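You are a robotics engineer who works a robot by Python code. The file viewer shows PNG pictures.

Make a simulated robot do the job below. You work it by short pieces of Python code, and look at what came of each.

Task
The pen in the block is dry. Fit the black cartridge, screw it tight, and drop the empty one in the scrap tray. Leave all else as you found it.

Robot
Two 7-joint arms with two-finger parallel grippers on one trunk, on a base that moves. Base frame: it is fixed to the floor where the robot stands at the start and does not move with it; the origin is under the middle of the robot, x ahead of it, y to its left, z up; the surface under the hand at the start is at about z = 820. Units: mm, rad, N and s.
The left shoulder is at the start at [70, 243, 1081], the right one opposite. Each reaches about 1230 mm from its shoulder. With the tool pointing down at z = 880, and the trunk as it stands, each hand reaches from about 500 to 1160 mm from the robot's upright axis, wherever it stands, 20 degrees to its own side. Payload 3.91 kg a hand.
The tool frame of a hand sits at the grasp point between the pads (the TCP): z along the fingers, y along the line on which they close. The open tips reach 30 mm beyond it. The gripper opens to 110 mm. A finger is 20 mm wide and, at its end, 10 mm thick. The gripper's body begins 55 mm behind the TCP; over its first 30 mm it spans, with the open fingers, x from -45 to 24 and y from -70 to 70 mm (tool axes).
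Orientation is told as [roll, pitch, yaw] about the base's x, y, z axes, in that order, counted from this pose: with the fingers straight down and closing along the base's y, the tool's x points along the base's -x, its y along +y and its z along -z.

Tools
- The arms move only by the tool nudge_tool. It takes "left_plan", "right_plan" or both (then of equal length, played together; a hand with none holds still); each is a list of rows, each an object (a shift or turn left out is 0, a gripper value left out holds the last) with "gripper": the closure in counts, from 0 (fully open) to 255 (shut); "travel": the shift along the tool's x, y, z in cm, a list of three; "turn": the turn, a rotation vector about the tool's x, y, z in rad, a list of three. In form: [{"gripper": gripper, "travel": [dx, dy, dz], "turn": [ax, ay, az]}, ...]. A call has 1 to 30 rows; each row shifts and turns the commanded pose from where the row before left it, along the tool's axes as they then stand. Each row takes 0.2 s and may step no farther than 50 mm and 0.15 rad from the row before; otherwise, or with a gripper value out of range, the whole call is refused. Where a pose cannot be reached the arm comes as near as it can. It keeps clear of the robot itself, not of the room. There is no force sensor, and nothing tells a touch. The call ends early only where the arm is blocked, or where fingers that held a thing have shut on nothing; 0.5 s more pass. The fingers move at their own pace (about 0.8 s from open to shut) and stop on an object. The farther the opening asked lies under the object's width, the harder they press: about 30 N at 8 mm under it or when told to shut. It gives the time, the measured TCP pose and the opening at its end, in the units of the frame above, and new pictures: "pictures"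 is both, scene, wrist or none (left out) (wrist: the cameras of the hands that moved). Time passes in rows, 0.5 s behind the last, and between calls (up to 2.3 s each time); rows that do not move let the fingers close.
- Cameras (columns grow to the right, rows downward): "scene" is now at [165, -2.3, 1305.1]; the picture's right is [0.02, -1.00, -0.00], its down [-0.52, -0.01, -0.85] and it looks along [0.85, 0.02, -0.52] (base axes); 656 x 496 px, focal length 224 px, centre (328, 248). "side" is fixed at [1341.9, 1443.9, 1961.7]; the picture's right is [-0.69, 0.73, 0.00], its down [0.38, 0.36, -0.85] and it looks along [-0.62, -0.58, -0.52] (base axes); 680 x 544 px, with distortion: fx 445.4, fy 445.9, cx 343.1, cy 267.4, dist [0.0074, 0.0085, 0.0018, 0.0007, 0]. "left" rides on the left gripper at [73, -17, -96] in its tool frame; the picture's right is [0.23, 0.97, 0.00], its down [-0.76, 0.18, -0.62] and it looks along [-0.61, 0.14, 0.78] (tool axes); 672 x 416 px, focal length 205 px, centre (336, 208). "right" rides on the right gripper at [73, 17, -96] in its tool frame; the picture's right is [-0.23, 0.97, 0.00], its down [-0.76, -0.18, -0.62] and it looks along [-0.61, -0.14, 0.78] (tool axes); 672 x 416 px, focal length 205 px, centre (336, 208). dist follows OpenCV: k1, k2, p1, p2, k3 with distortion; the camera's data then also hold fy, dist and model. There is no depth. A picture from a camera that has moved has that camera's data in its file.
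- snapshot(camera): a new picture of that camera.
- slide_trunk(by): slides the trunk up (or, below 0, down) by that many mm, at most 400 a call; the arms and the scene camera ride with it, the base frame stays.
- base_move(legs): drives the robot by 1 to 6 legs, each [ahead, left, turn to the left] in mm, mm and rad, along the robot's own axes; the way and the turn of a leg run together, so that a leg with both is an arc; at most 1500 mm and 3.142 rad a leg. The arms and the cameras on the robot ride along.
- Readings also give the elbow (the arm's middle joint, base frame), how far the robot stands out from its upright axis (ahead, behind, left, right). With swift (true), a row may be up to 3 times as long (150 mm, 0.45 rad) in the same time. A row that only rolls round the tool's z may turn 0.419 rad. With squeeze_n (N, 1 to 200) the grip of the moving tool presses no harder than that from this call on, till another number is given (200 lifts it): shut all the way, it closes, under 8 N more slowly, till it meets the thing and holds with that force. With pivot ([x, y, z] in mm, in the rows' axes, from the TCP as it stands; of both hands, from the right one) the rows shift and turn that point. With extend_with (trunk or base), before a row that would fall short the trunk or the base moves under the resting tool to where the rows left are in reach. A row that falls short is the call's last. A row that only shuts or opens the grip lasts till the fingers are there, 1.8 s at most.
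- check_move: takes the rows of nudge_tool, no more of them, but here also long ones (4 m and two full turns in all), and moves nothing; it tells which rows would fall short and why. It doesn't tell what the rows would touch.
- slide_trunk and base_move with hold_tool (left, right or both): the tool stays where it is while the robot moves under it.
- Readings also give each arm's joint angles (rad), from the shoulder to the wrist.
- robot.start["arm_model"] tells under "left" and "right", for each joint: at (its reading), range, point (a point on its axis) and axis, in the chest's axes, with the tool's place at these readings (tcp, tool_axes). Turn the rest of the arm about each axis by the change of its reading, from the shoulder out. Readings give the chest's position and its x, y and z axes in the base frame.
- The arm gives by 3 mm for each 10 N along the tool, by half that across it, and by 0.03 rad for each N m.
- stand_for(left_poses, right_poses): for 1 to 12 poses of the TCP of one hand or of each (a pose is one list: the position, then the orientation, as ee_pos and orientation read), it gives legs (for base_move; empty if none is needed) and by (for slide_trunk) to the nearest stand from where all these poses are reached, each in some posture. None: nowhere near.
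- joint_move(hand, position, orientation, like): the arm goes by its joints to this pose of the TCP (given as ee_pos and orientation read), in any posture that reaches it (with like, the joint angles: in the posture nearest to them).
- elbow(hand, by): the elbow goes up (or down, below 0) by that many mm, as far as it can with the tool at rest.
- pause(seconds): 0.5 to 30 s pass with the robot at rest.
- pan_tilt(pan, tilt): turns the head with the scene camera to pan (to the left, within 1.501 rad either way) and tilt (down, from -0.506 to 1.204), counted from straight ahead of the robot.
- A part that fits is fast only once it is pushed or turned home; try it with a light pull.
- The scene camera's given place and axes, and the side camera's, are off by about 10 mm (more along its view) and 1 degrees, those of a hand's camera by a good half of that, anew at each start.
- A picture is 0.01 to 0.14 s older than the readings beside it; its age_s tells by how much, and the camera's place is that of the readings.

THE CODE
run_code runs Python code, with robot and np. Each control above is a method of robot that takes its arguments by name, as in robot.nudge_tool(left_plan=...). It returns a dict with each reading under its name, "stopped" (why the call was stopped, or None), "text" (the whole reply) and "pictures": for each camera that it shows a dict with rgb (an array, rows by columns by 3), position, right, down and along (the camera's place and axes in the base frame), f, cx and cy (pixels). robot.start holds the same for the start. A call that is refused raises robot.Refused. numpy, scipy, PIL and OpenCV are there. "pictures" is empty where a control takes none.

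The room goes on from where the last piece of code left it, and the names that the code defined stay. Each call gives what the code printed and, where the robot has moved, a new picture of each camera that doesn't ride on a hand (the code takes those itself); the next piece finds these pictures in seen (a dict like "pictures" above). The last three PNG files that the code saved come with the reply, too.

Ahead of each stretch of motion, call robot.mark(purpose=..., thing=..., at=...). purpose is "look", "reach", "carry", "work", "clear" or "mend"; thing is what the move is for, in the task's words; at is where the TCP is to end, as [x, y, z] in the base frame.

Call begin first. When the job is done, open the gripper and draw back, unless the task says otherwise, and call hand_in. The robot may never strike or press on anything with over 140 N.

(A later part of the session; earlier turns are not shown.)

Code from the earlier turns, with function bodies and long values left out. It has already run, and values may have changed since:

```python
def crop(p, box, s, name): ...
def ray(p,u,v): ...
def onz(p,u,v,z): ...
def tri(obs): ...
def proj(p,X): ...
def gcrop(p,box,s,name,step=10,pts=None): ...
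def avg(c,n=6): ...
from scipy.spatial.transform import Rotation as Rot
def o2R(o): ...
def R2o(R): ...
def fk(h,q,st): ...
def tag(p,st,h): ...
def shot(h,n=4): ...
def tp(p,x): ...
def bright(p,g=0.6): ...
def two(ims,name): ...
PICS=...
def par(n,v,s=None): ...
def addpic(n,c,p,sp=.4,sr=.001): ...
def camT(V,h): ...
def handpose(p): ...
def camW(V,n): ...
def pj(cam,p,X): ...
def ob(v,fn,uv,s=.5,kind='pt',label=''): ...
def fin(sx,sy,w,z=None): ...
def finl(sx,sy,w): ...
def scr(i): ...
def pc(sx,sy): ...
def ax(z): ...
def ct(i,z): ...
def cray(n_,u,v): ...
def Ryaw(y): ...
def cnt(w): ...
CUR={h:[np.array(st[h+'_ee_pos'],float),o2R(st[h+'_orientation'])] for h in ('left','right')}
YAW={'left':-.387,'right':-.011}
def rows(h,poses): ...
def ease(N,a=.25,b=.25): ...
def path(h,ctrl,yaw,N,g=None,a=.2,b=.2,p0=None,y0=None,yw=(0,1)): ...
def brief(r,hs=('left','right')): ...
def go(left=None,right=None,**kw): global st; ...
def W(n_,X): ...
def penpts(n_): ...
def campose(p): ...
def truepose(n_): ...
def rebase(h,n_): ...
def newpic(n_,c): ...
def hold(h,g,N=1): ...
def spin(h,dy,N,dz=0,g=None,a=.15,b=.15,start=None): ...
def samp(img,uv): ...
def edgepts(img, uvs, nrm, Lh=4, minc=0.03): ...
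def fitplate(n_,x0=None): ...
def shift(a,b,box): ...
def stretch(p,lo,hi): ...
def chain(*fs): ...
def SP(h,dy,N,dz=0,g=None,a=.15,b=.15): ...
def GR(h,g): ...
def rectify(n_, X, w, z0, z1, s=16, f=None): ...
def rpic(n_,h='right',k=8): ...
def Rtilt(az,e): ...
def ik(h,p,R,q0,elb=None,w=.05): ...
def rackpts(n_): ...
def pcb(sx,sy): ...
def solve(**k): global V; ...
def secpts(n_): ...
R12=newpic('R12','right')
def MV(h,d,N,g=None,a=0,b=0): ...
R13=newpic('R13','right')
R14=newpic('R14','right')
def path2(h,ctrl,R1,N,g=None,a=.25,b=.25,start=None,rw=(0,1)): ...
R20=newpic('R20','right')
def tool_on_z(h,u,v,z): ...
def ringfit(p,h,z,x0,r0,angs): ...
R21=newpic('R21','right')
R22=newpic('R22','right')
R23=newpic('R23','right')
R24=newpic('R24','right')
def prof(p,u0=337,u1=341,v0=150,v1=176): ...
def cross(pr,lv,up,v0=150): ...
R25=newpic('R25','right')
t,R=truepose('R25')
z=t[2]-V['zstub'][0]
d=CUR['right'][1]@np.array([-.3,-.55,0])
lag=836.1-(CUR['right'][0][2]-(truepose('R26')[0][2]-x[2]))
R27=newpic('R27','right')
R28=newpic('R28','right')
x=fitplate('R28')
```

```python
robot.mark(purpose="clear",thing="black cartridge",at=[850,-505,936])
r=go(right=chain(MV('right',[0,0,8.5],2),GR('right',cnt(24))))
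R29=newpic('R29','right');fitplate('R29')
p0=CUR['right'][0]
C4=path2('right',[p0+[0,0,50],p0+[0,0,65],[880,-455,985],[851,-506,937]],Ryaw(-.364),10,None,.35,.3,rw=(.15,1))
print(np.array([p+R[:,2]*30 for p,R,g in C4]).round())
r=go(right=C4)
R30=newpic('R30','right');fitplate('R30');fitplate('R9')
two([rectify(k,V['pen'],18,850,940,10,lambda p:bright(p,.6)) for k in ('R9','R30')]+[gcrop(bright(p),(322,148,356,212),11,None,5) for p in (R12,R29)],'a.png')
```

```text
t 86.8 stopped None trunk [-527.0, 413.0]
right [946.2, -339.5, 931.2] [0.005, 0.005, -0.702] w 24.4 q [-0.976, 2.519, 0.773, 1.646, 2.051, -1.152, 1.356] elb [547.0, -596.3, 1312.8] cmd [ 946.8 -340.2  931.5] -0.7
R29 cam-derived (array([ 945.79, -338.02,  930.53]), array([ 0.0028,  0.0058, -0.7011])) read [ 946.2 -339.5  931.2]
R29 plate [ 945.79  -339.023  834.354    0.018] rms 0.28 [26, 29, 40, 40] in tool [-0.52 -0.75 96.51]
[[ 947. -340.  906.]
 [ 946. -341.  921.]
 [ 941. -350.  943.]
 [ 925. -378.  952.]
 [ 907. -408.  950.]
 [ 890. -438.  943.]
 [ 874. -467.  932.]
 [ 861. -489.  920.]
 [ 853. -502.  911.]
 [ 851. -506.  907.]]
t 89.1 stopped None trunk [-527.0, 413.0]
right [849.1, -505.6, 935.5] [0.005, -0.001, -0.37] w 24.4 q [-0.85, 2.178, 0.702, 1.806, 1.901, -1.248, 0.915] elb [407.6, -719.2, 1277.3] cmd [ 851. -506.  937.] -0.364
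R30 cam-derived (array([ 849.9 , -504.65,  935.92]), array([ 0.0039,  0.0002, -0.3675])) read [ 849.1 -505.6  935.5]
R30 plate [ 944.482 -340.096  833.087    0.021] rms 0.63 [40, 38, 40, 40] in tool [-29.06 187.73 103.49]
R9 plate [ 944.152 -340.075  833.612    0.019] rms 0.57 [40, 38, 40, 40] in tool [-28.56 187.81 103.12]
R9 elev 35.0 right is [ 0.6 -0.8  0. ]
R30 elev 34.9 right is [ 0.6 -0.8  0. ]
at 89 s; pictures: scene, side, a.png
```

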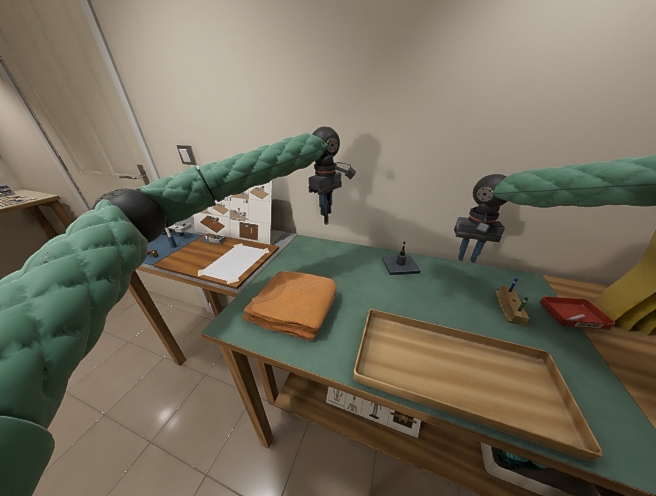

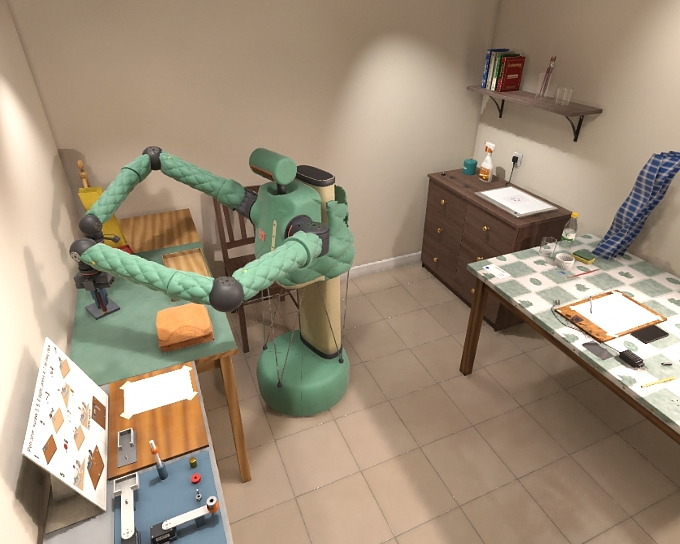

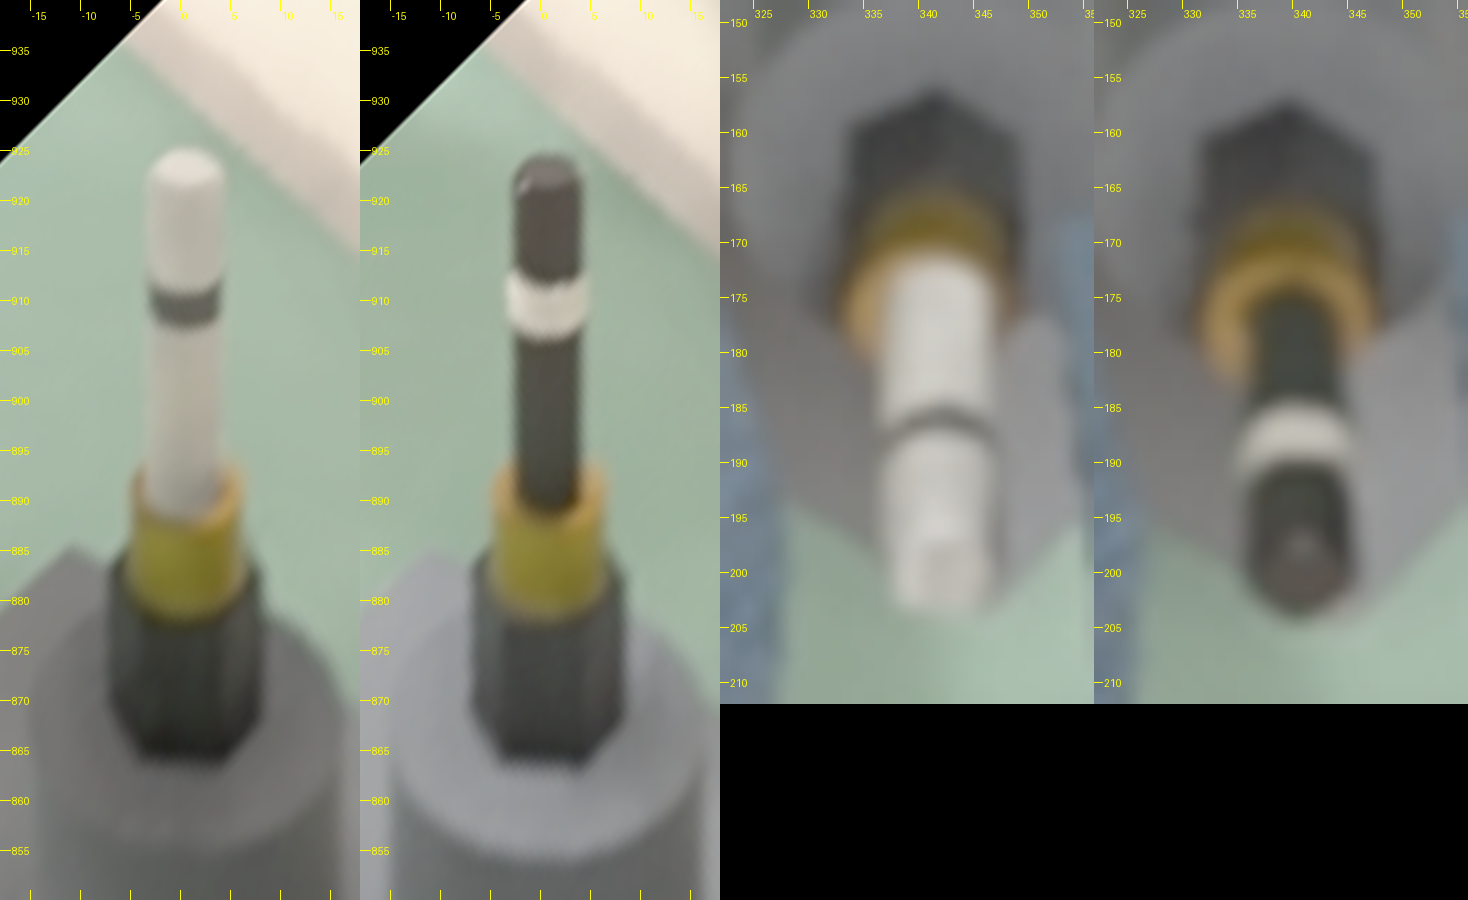

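```python
L17=newpic('L17','left')
a=[truepose(k) for k in ('L16','L17')];CUR['left']=[(a[0][0]+a[1][0])/2,Rot.from_matrix([a[0][1],a[1][1]]).mean().as_matrix()]
px,py=V['pen']
E1=path2('left',[[px+5,py+25,1045],[px,py,1030],[px,py,999]],Ryaw(1.6),11,None,.3,.45,rw=(0,.92))
E2=spin('left',0,1,-45,start=E1[-1]);E3=spin('left',-4.6,6,0,start=E2[-1])
chk=robot.check_move(left_plan=rows('left',E1+E2+E3))['text'];print(chk)
assert chk.startswith('every')
robot.mark(purpose="carry",thing="pen barrel",at=[px,py,954])
r=go(left=E1)
L18=newpic('L18','left');R31=newpic('R31','right');S31=newpic('S31','scene');fitplate('L18');fitplate('L15')
two([rectify('R31',V['pen'],18,850,945,9,lambda p:bright(p,.6)),rectify('S31',V['pen'],25,850,970,7),gcrop(bright(L18),(318,110,364,180),12,None,5)],'a.png')
```

```text
L17 cam-derived (array([1003.55,  -70.92, 1041.46]), array([-0.0035, -0.0017,  0.8256])) read [1003.5  -70.8 1041.7]
every row is in reach
t 92.3 stopped None trunk [-527.0, 413.0]
left [946.3, -337.8, 998.5] [-0.001, -0.001, 1.601] w 14.7 q [1.644, -0.019, -1.442, 1.155, 1.576, -1.71, 2.854] elb [744.3, 126.4, 1125.7] cmd [ 945.9 -338.9  999. ] 1.6
L18 cam-derived (array([ 947.4 , -336.55,  997.84]), array([-0.0036, -0.0027,  1.6004])) read [ 946.3 -337.8  998.5]
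R31 cam-derived (array([ 850.26, -504.49,  936.26]), array([ 0.0028, -0.    , -0.368 ])) read [ 849.4 -505.4  935.9]
L18 plate [ 947.134 -339.524  835.776    0.018] rms 0.33 [40, 40, 18, 40] in tool [  2.62   0.09 162.37]
L15 plate [ 944.741 -339.782  836.061    0.021] rms 0.19 [40, 33, 36, 40] in tool [  0.99   0.62 205.13]
R31 elev 34.6 right is [ 0.6 -0.8  0. ]
S31 elev 29.0 right is [-0.41 -0.91  0.  ]
at 92 s; pictures: scene, side, a.png
```

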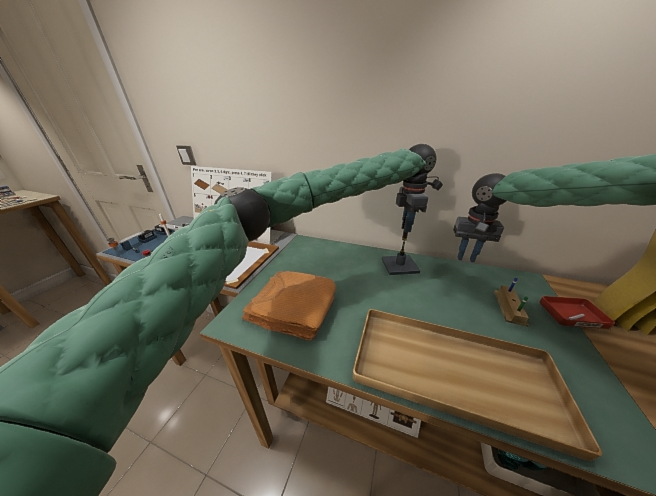

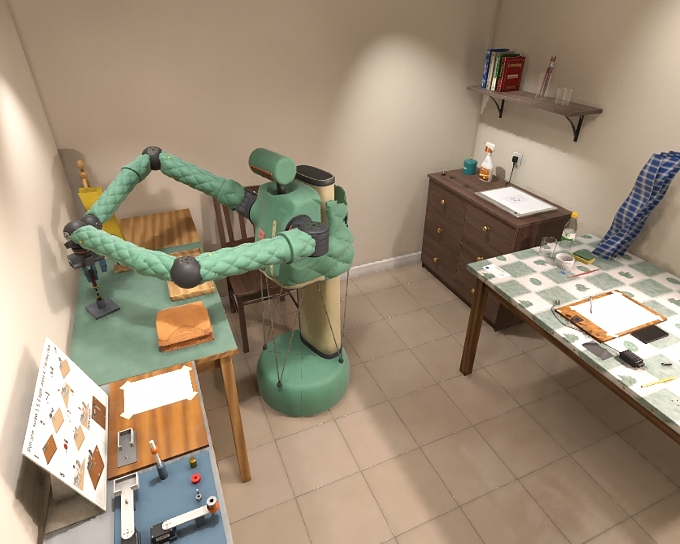

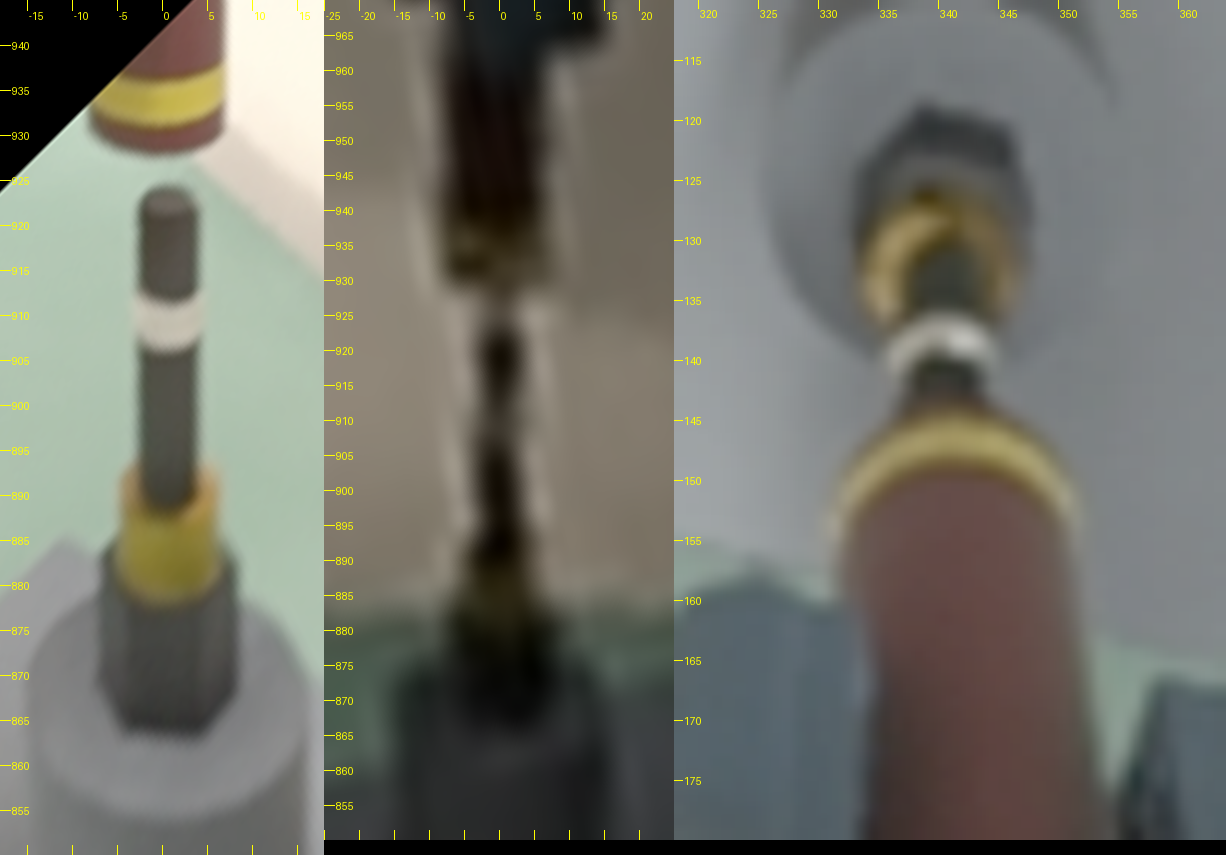

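```python
p0,Rc=CUR['left']
r=go(left=path2('left',[p0+[.5,-1.1,-4],p0+[.5,-1.1,-8],p0+[.5,-1.1,-37.5]],Rc,7,None,.4,.4))
L19=newpic('L19','left');R32=rpic('R32');fitplate('L19')
two([rectify('R32',V['pen'],18,855,915,14,lambda p:bright(p,.6)),gcrop(bright(L19),(318,120,364,180),14,None,5)],'a.png')
def centre(n_,z):
    cam=camW(V,n_);p=PICS[n_][1];X=np.array([*V['pen'],0.]);d=X-cam[0];d[2]=0;d/=np.linalg.norm(d);e=np.array([d[1],-d[0],0])
    a=np.linspace(-12,12,241);g=p['rgb'][...,1].astype(float)
    pr=np.mean([samp(g,pj(cam,p,X+a[:,None]*e+[0,0,zz])) for zz in np.linspace(z[0],z[1],12)],0)
    m=pr[90:150].min();l=np.where(pr<(pr[:10].mean()+pr[60:80].mean())/2)[0][0];r_=np.where(pr<(pr[-10:].mean()+pr[165:185].mean())/2)[0][-1]
    return a[l].round(2),a[r_].round(2),((a[l]+a[r_])/2).round(2)
print(centre('R32',(905,915)),centre('R32',(878,882)),centre('R31',(914,920)))
```

```text
t 94.0 stopped None trunk [-527.0, 413.0]
left [945.9, -341.3, 961.5] [-0.001, -0.001, 1.601] w 14.7 q [1.604, -0.019, -1.456, 1.164, 1.545, -1.682, 2.857] elb [747.7, 125.2, 1102.7] cmd [ 946.4 -340.   961.5] 1.6
L19 cam-derived (array([ 947.45, -339.9 ,  962.58]), array([-0.0055, -0.0037,  1.5979])) read [ 945.9 -341.3  961.5]
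L19 plate [ 946.875 -340.371  836.764    0.017] rms 0.28 [40, 40, 13, 38] in tool [ -0.01   0.04 125.25]
R32 elev 36.9 right is [ 0.6 -0.8  0. ]
(np.float64(-6.1), np.float64(8.9), np.float64(1.4)) (np.float64(-7.1), np.float64(8.7), np.float64(0.8)) (np.float64(-10.7), np.float64(11.4), np.float64(0.35))
at 94 s; pictures: scene, side, a.png
```

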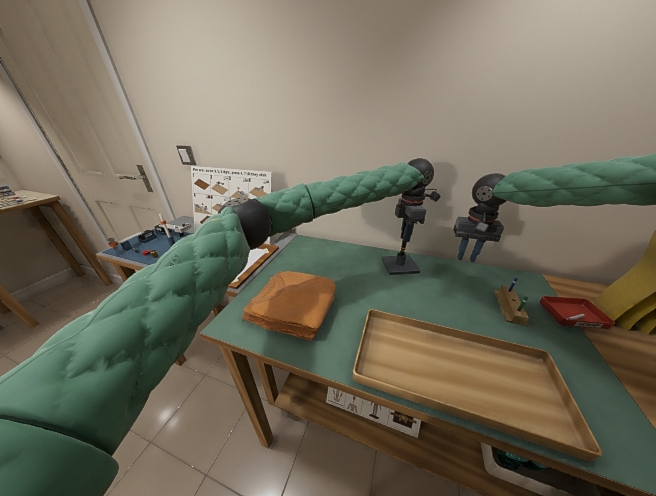

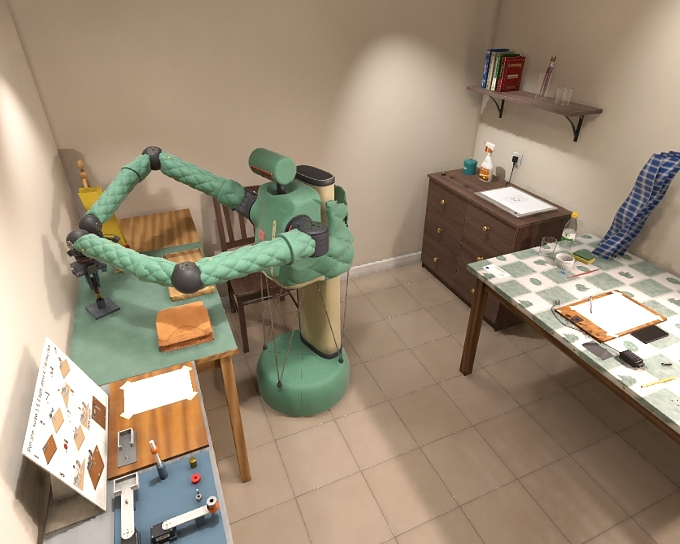

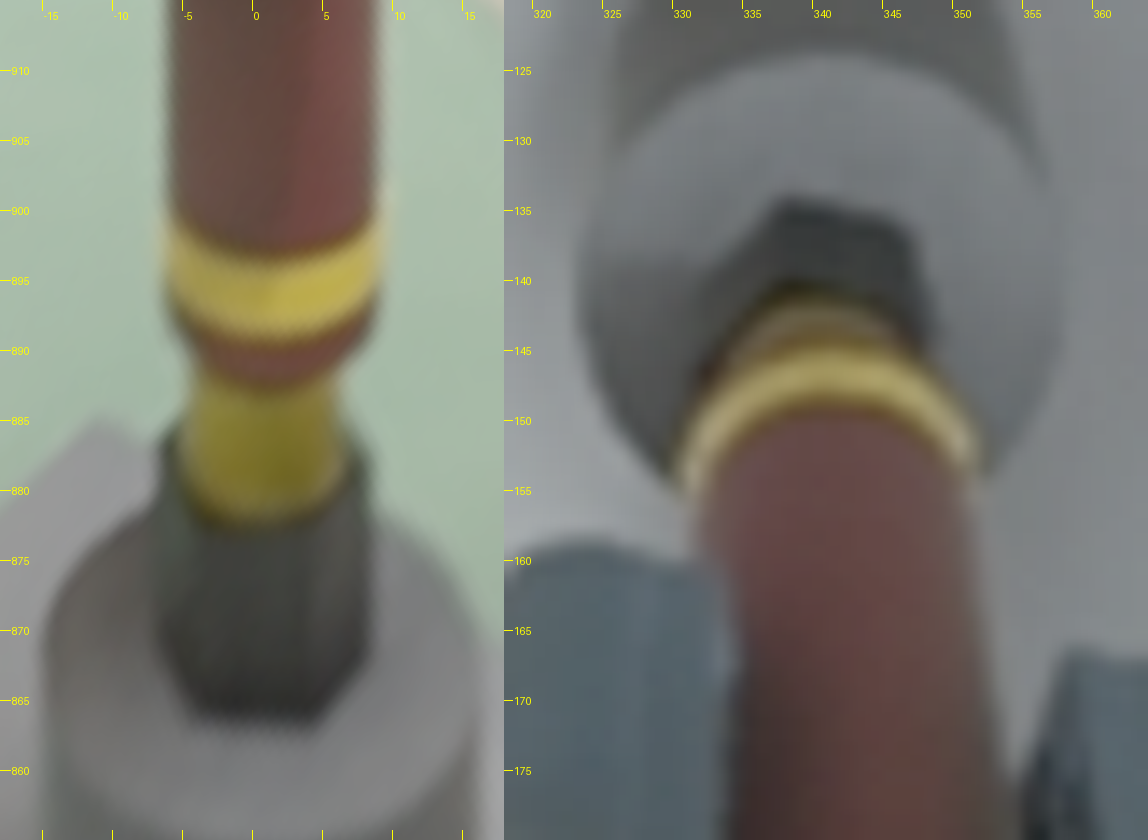

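```python
robot.mark(purpose="work",thing="pen barrel",at=[946,-339,954])
r=go(left=chain(MV('left',[0,.7,-.7],1),MV('left',[0,0,-6.3],3)))
L20=newpic('L20','left');R33=rpic('R33');fitplate('L20')
def ringz(n_):
    # apparent height of the gold ring's middle over the socket hole's near edge, from the side
    cam=camW(V,n_);p=PICS[n_][1];X=np.array([*V['pen'],0.]);d=X-cam[0];d[2]=0;d/=np.linalg.norm(d);e=np.array([d[1],-d[0],0])
    im=p['rgb'].astype(float);z=np.arange(856,905,.05);c=centre(n_,(900,912))[2];c2=centre(n_,(869,873))[2]
    g=np.mean([samp(im[...,1],pj(cam,p,X+(c+a)*e+z[:,None]*[0,0,1])) for a in np.linspace(-2,2,9)],0)
    w=np.clip(g-.65*g[z>875].max(),0,None)*(z>875);zr=(w*z).sum()/w.sum()
    g=np.mean([samp(im[...,1],pj(cam,p,X+(c2+a)*e+z[:,None]*[0,0,1])) for a in np.linspace(-2,2,9)],0)
    lv=(g[(z>859)&(z<861)].mean()+g[(z>863)&(z<868)].min())/2;zh=z[np.where((g<lv)&(z>860))[0][0]]
    return round(zr-zh,2),round(zr,2),round(zh,2),c,c2
for k in ('R3','R5','R7','R8','R32','R33'):print(k,*ringz(k))
two([rectify(k,V['pen'],14,850,910,13,lambda p:bright(p,.5)) for k in ('R7','R33')],'a.png')
```

```text
t 95.3 stopped None trunk [-527.0, 413.0]
left [944.6, -340.0, 952.7] [-0.003, -0.001, 1.601] w 14.7 q [1.595, -0.016, -1.457, 1.171, 1.538, -1.677, 2.861] elb [744.0, 127.8, 1098.5] cmd [ 946.4 -339.3  954.5] 1.6
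L20 cam-derived (array([ 945.45, -338.64,  954.16]), array([-0.0046, -0.0019,  1.6011])) read [ 944.6 -340.   952.7]
L20 plate [ 945.968 -339.897  835.634    0.019] rms 0.28 [40, 40, 13, 37] in tool [  0.75  -0.52 117.79]
R3 21.48 884.93 863.45 -0.3 0.3
R5 22.14 885.49 863.35 0.55 0.5
R7 22.81 885.91 863.1 0.75 0.55
R8 27.47 890.77 863.3 0.65 0.25
R32 30.7 893.55 862.85 1.4 0.75
R33 22.99 885.69 862.7 0.2 0.25
R7 elev 37.7 right is [ 0.6 -0.8  0. ]
R33 elev 37.8 right is [ 0.6 -0.8  0. ]
at 95 s; pictures: scene, side, a.png
```

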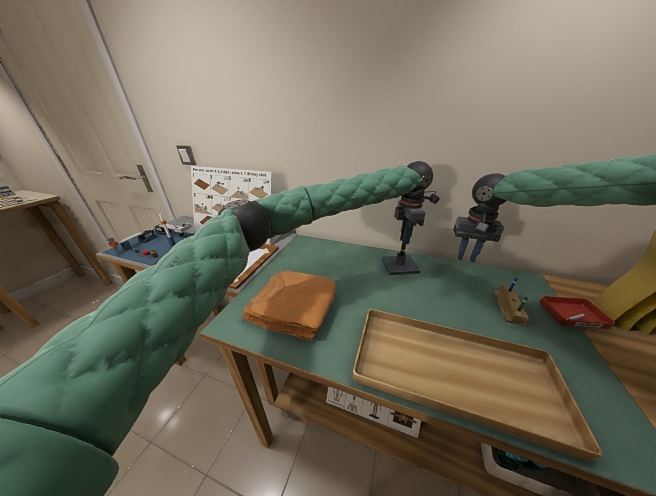

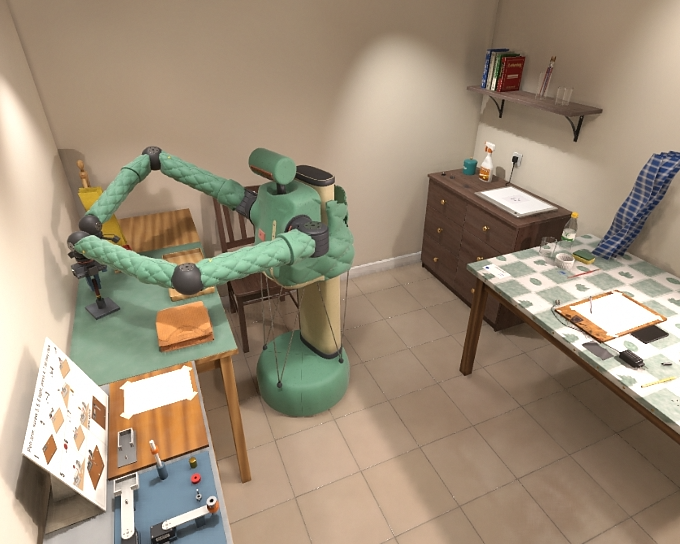

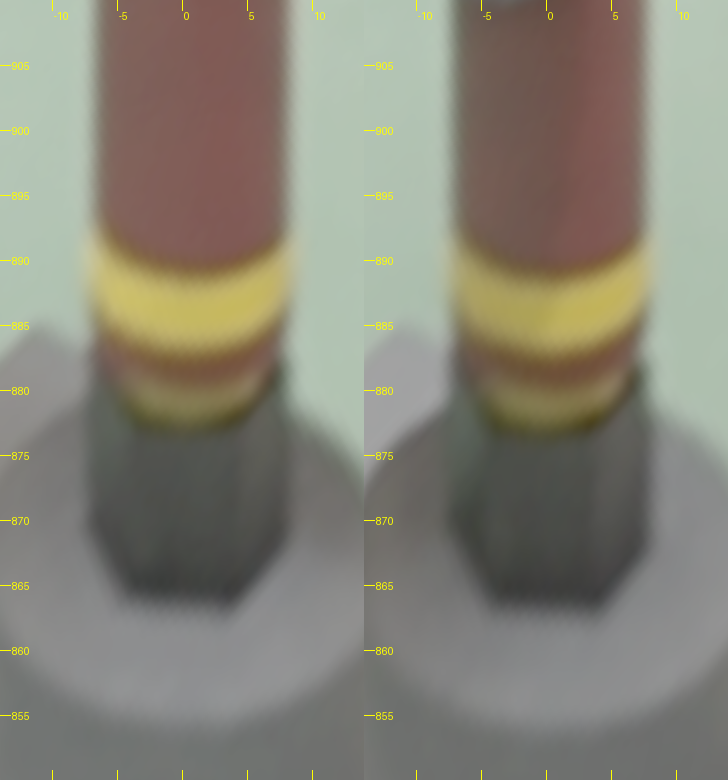

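```python
robot.mark(purpose="work",thing="pen barrel",at=[946,-339,952.5])
F=spin('left',-4.6,15,-.8,None,.25,.15)
F=[(p+[0,0,-1.2*min(1,(i+1)/2)],R,g) for i,(p,R,g) in enumerate(F)]
r=go(left=F)
L21=newpic('L21','left');R34=rpic('R34');fitplate('L21');print(*ringz('R34'))
two([rectify(k,V['pen'],14,850,910,13,lambda p:bright(p,.5)) for k in ('R33','R34','R5')]+[gcrop(bright(L21),(260,40,430,260),3.5,None,10,penpts('L21'))],'a.png')
```

```text
t 98.6 stopped None trunk [-527.0, 413.0]
left [946.1, -339.6, 952.1] [0.006, 0.005, -3.002] w 14.7 q [1.599, -0.012, -1.47, 1.175, 1.548, -1.662, -1.742] elb [746.9, 128.8, 1102.5] cmd [ 946.4 -339.3  952.5] -3.0
L21 cam-derived (array([ 945.89, -338.04,  952.15]), array([ 0.0029,  0.0027, -3.0028])) read [ 946.1 -339.6  952.1]
L21 plate [ 947.418 -339.071  834.214    0.021] rms 0.21 [37, 40, 40, 16] in tool [  0.86  -0.17 117.89]
22.42 885.17 862.75 0.25 0.7
R33 elev 37.8 right is [ 0.6 -0.8  0. ]
R34 elev 37.8 right is [ 0.6 -0.8  0. ]
R5 elev 37.6 right is [ 0.6 -0.8  0. ]
at 99 s; pictures: scene, side, a.png
```

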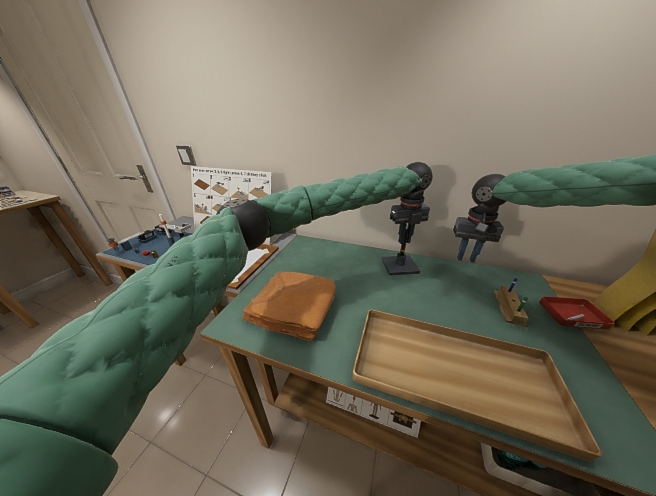

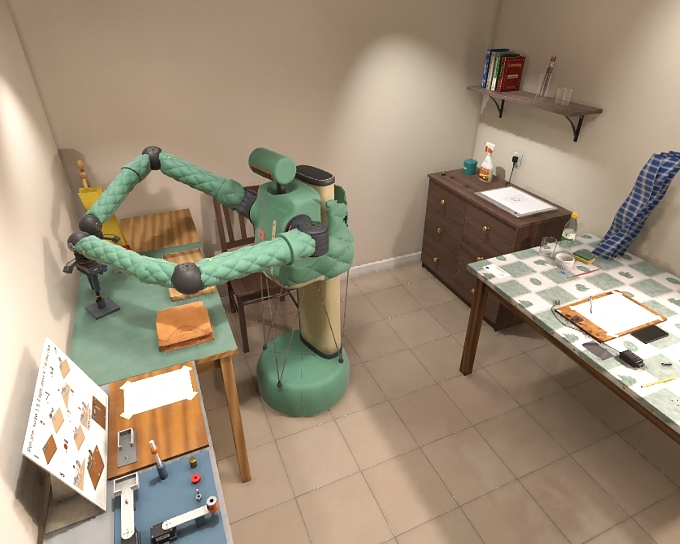

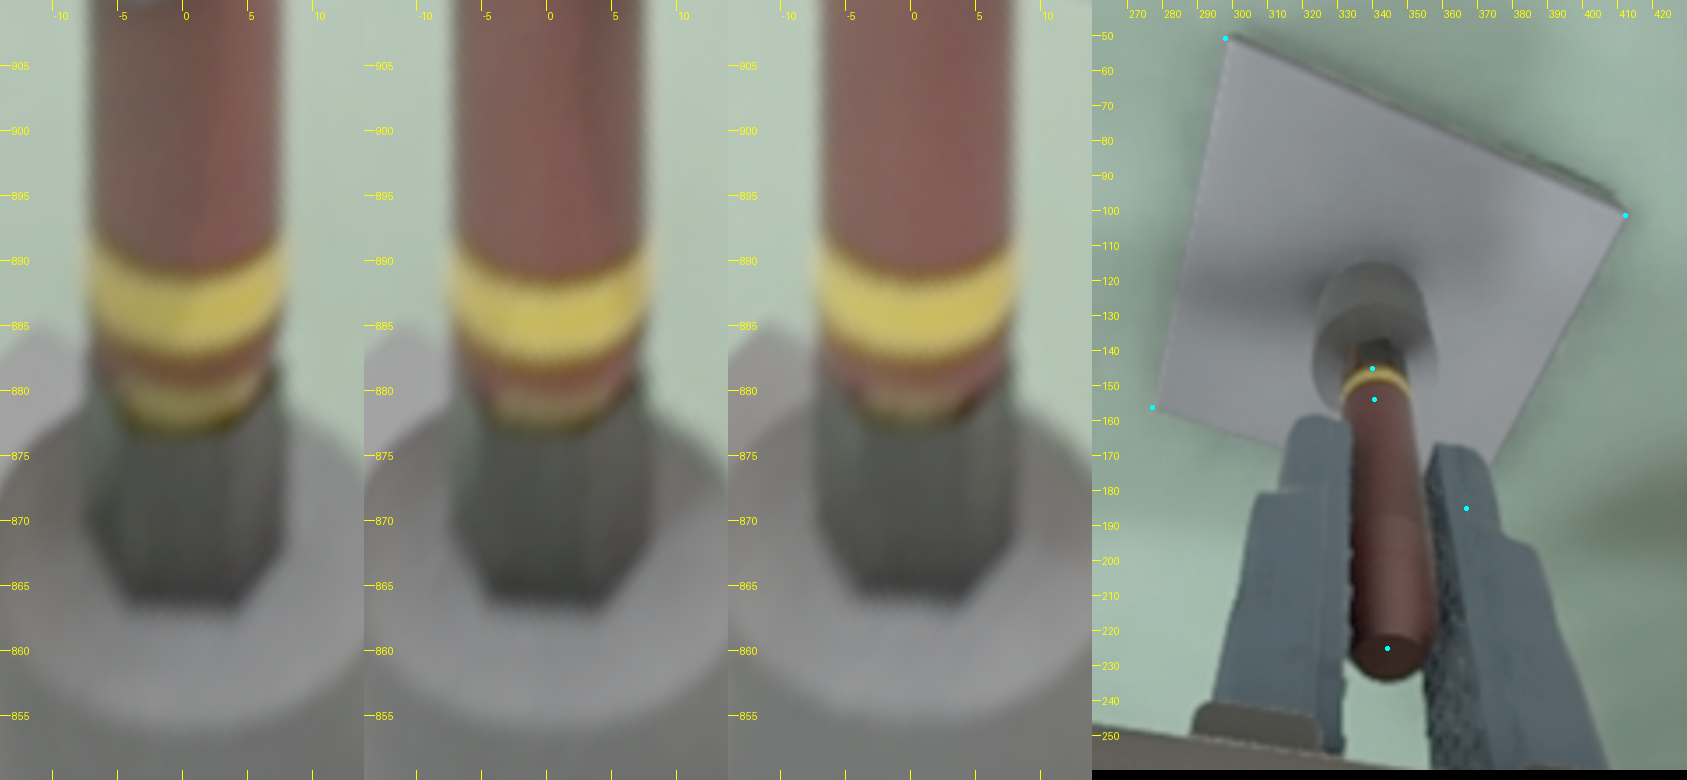

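```python
def stroke(tag_,ang=4.6,N=14):
    robot.mark(purpose="work",thing="pen barrel",at=[float(x) for x in CUR['left'][0]+[0,0,-.7]])
    go(left=chain(GR('left',cnt(28)),SP('left',4.6,13),GR('left',255),SP('left',-ang,N,-.16*ang)))
    newpic('L'+tag_,'left');rpic('R'+tag_);x=fitplate('L'+tag_);z=ringz('R'+tag_);print('ring',*z);return z[0],x
z,x=stroke('s2')
assert z<22.1 and abs(x[3]-.02)<.03
z,x=stroke('s3')
two([rectify(k,V['pen'],14,850,910,13,lambda p:bright(p,.5)) for k in ('R34','Rs2','Rs3')]+[gcrop(bright(PICS['Ls3'][1]),(260,40,430,260),3,None,10,penpts('Ls3'))],'a.png')
```

```text
t 105.6 stopped None trunk [-527.0, 413.0]
left [945.2, -338.3, 951.9] [0.0, 0.0, -3.002] w 15.1 q [1.602, -0.016, -1.475, 1.171, 1.553, -1.663, -1.744] elb [746.7, 126.2, 1102.1] cmd [ 946.4 -339.3  951.8] -3.0
Ls2 cam-derived (array([ 945.08, -338.91,  951.67]), array([ 0.    ,  0.0004, -3.0011])) read [ 945.2 -338.3  951.9]
Ls2 plate [ 946.812 -338.355  834.945    0.022] rms 0.25 [37, 40, 40, 16] in tool [  1.68  -0.   116.85]
ring 21.89 884.64 862.75 0.45 0.6
t 112.8 stopped None trunk [-527.0, 413.0]
left [945.7, -339.2, 950.3] [-0.001, 0.0, -3.0] w 15.1 q [1.613, -0.016, -1.489, 1.168, 1.569, -1.656, -1.742] elb [745.5, 131.7, 1104.3] cmd [ 946.4 -339.3  951. ] -3.0
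Ls3 cam-derived (array([ 946.19, -338.07,  948.68]), array([-0.0039, -0.0007, -3.0023])) read [ 945.7 -339.2  950.3]
Ls3 plate [ 946.956 -338.486  833.888    0.021] rms 0.2 [37, 40, 40, 16] in tool [  1.03   0.17 115.6 ]
ring 21.27 884.02 862.75 0.6 0.8
R34 elev 37.8 right is [ 0.6 -0.8  0. ]
Rs2 elev 37.8 right is [ 0.6 -0.8  0. ]
Rs3 elev 37.8 right is [ 0.6 -0.8  0. ]
at 113 s; pictures: scene, side, a.png
```

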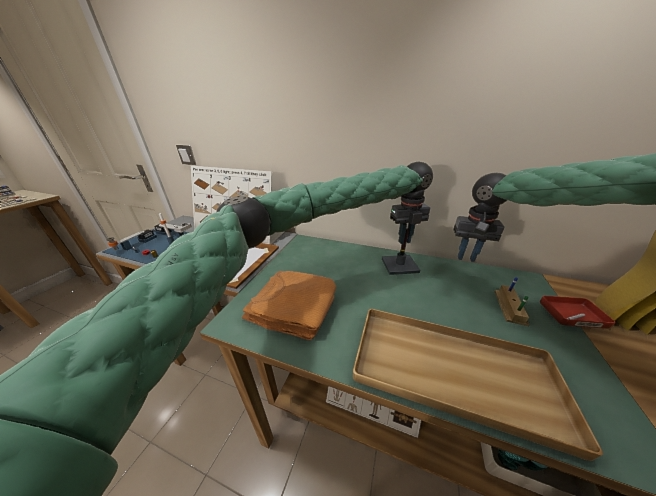

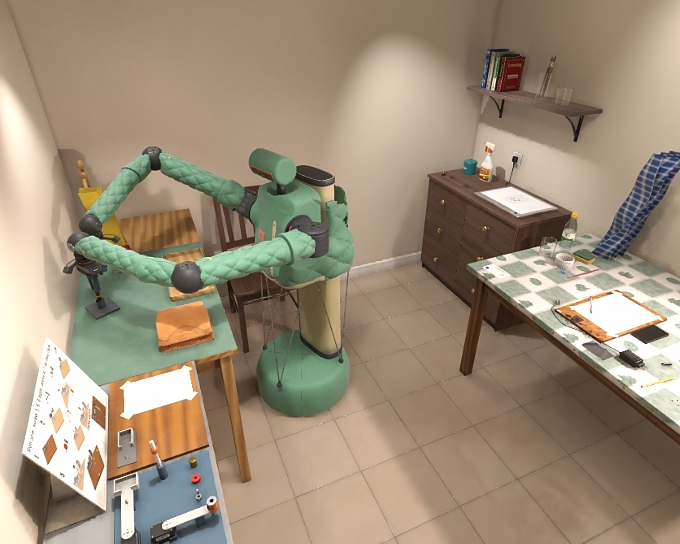

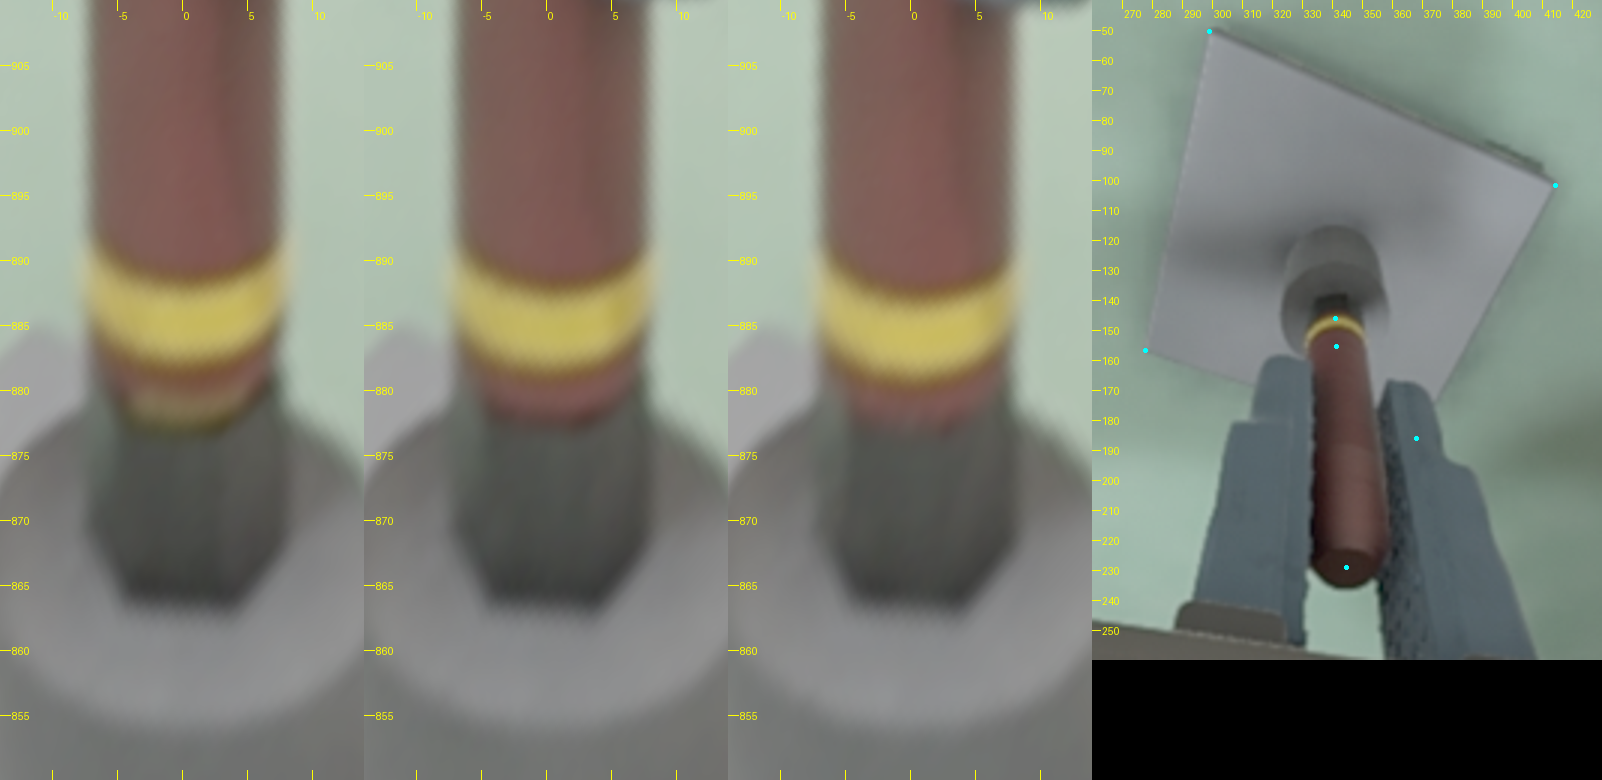

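```python
z,x=stroke('s4')
two([rectify(k,V['pen'],14,850,910,13,lambda p:bright(p,.5)) for k in ('Rs3','Rs4')]+[gcrop(bright(PICS['Ls4'][1]),(260,40,430,260),3,None,10,penpts('Ls4'))],'a.png')
```

```text
t 120.2 stopped None trunk [-527.0, 413.0]
left [945.0, -338.6, 948.9] [0.004, 0.004, -3.002] w 15.2 q [1.599, -0.012, -1.477, 1.173, 1.552, -1.656, -1.744] elb [747.3, 129.6, 1101.9] cmd [ 946.4 -339.3  950.3] -3.0
Ls4 cam-derived (array([ 946.23, -338.35,  949.02]), array([ 0.0014,  0.0001, -3.0026])) read [ 945.  -338.6  948.9]
Ls4 plate [ 947.198 -338.704  834.067    0.022] rms 0.21 [37, 40, 40, 16] in tool [  1.2    0.07 114.83]
ring 20.19 882.89 862.7 0.2 0.6
Rs3 elev 37.8 right is [ 0.6 -0.8  0. ]
Rs4 elev 37.8 right is [ 0.6 -0.8  0. ]
at 120 s; pictures: scene, side, a.png
```

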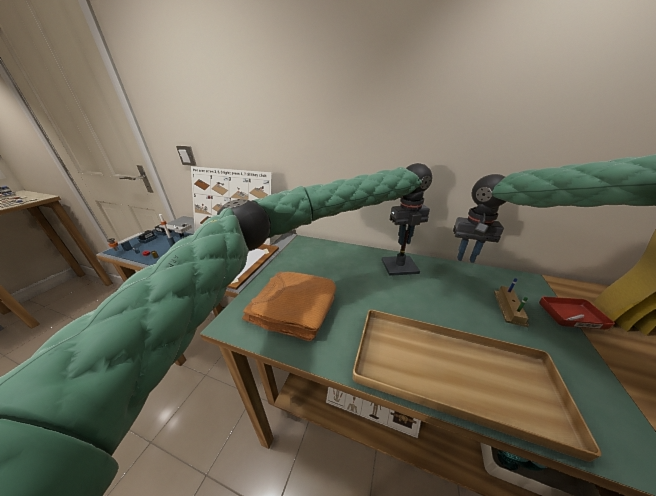

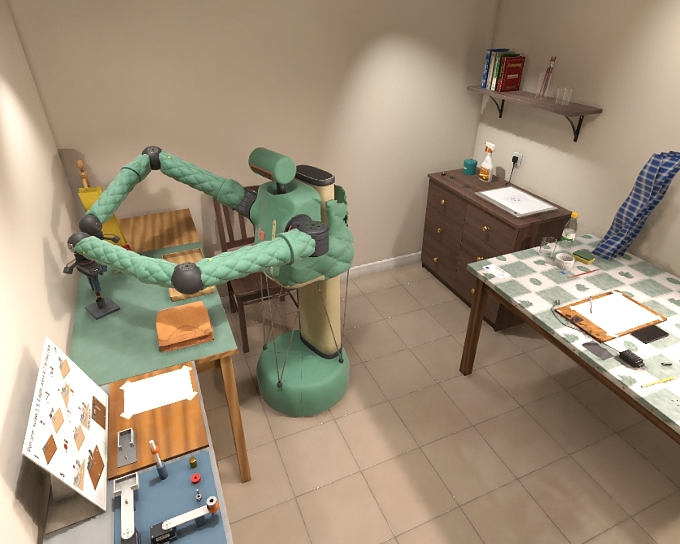

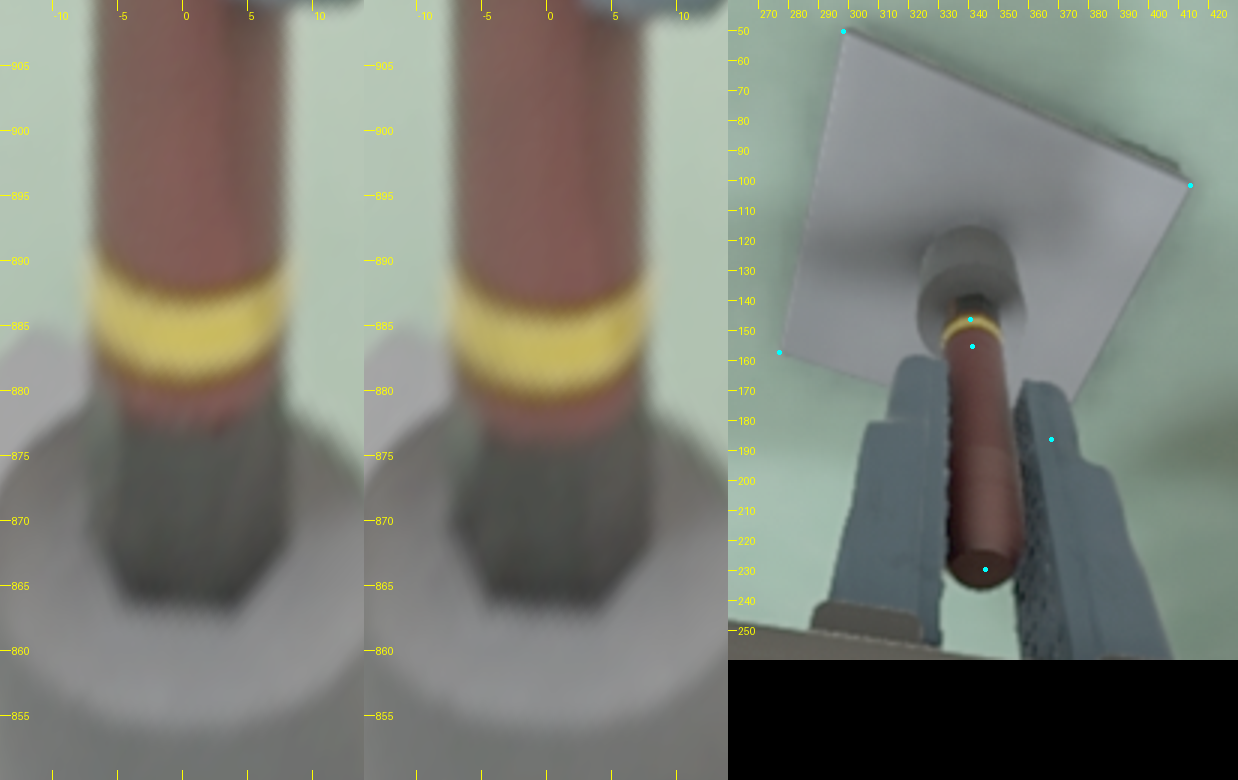

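```python
robot.mark(purpose="work",thing="pen barrel",at=[946,-339,949])
r=go(left=chain(GR('left',cnt(28)),SP('left',3.2,10),GR('left',255)))
kk=0;xp=None
def step(a=.3):
    global kk,xp
    kk+=1
    r=go(left=spin('left',-a,2,-.16*a,None,0,0))
    p=newpic('Lt%d'%kk,'left');rpic('Rt%d'%kk)
    best=None
    x=fitplate('Lt%d'%kk,xp);xp=x
    lag=(r['left_orientation'][2]+campose(p)[1][2])/2-YAW['left']
    sh=shift(PICS['Rs4'][1],PICS['Rt%d'%kk][1],(445,100,500,200))
    print('>>> step',kk,'lag',round(lag,4),'block',round(x[3],3),'ring',ringz('Rt%d'%kk)[0],'corner shift',sh)
    return lag,x[3],np.linalg.norm(sh[0])
for i in range(4):
    lag,th,sh=step()
    if abs(th-.02)>.015 or sh>1.2 or lag>.005: break
two([rectify(k,V['pen'],14,850,910,13,lambda p:bright(p,.5)) for k in ('Rs4','Rt%d'%kk)]+[gcrop(bright(PICS['Lt%d'%kk][1]),(260,30,430,260),3.3,None,10,penpts('Lt%d'%kk))],'a.png')
```

```text
t 123.8 stopped None trunk [-527.0, 413.0]
left [946.1, -338.9, 947.8] [0.0, 0.003, 0.204] w 15.2 q [1.59, -0.016, -1.463, 1.168, 1.541, -1.669, 1.459] elb [746.0, 129.2, 1096.4] cmd [ 946.4 -339.3  950.3] 0.2
t 124.6 stopped None trunk [-527.0, 413.0]
left [946.1, -339.4, 947.8] [0.001, 0.002, -0.101] w 15.2 q [1.597, -0.017, -1.47, 1.164, 1.55, -1.669, 1.154] elb [744.1, 127.0, 1099.1] cmd [ 946.4 -339.3  950.2] -0.1
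Lt1 cam-derived (array([ 946.08, -337.99,  947.54]), array([ 0.0003,  0.0022, -0.1   ])) read [ 946.1 -339.4  947.8]
Lt1 plate [ 944.873 -338.748  833.09     0.017] rms 0.16 [40, 10, 40, 40] in tool [  0.97  -0.25 114.59]
>>> step 1 lag -0.0005 block 0.017 ring 20.0 corner shift (array([-0.05, -0.18], dtype=float32), 0.991)
t 125.5 stopped None trunk [-527.0, 413.0]
left [946.0, -338.9, 947.8] [-0.004, 0.0, -0.397] w 15.2 q [1.595, -0.012, -1.473, 1.173, 1.548, -1.658, 0.862] elb [745.7, 127.5, 1101.5] cmd [ 946.4 -339.3  950.2] -0.4
Lt2 cam-derived (array([ 946.  , -338.61,  949.01]), array([-0.0047, -0.0012, -0.3963])) read [ 946.  -338.9  947.8]
Lt2 plate [ 944.823 -338.958  833.841    0.017] rms 0.17 [40, 9, 40, 40] in tool [  1.05  -0.14 114.55]
>>> step 2 lag 0.0033 block 0.017 ring 20.25 corner shift (array([ 0.08, -0.12], dtype=float32), 0.993)
t 126.3 stopped None trunk [-527.0, 413.0]
left [945.7, -338.6, 947.9] [-0.008, 0.0, -0.697] w 14.8 q [1.588, -0.012, -1.464, 1.173, 1.543, -1.665, 0.557] elb [747.9, 127.7, 1099.1] cmd [ 946.4 -339.3  950.1] -0.7
Lt3 cam-derived (array([ 946.65, -337.49,  947.82]), array([-0.0074,  0.0008, -0.7007])) read [ 945.7 -338.6  947.9]
Lt3 plate [ 945.401 -338.288  833.548    0.02 ] rms 0.18 [37, 17, 40, 40] in tool [  0.4    0.14 114.33]
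>>> step 3 lag 0.0011 block 0.02 ring 20.44 corner shift (array([ 0.16, -0.12], dtype=float32), 0.989)
t 127.3 stopped None trunk [-527.0, 413.0]
left [946.3, -339.0, 947.9] [-0.003, 0.001, -0.993] w 14.5 q [1.606, -0.016, -1.478, 1.166, 1.562, -1.662, 0.262] elb [746.0, 128.4, 1099.1] cmd [ 946.4 -339.3  950.1] -1.0
Lt4 cam-derived (array([ 946.04, -338.42,  948.  ]), array([-0.0034,  0.0006, -0.9942])) read [ 946.3 -339.   947.9]
Lt4 plate [ 945.019 -337.762  833.992   -0.035] rms 0.21 [30, 24, 40, 40] in tool [  1.32  -0.11 113.95]
>>> step 4 lag 0.0064 block -0.035 ring 20.55 corner shift (array([ 0.52, -1.95], dtype=float32), 0.961)
Rs4 elev 37.8 right is [ 0.6 -0.8  0. ]
Rt4 elev 38.1 right is [ 0.6 -0.8  0. ]
at 127 s; pictures: scene, side, a.png
```

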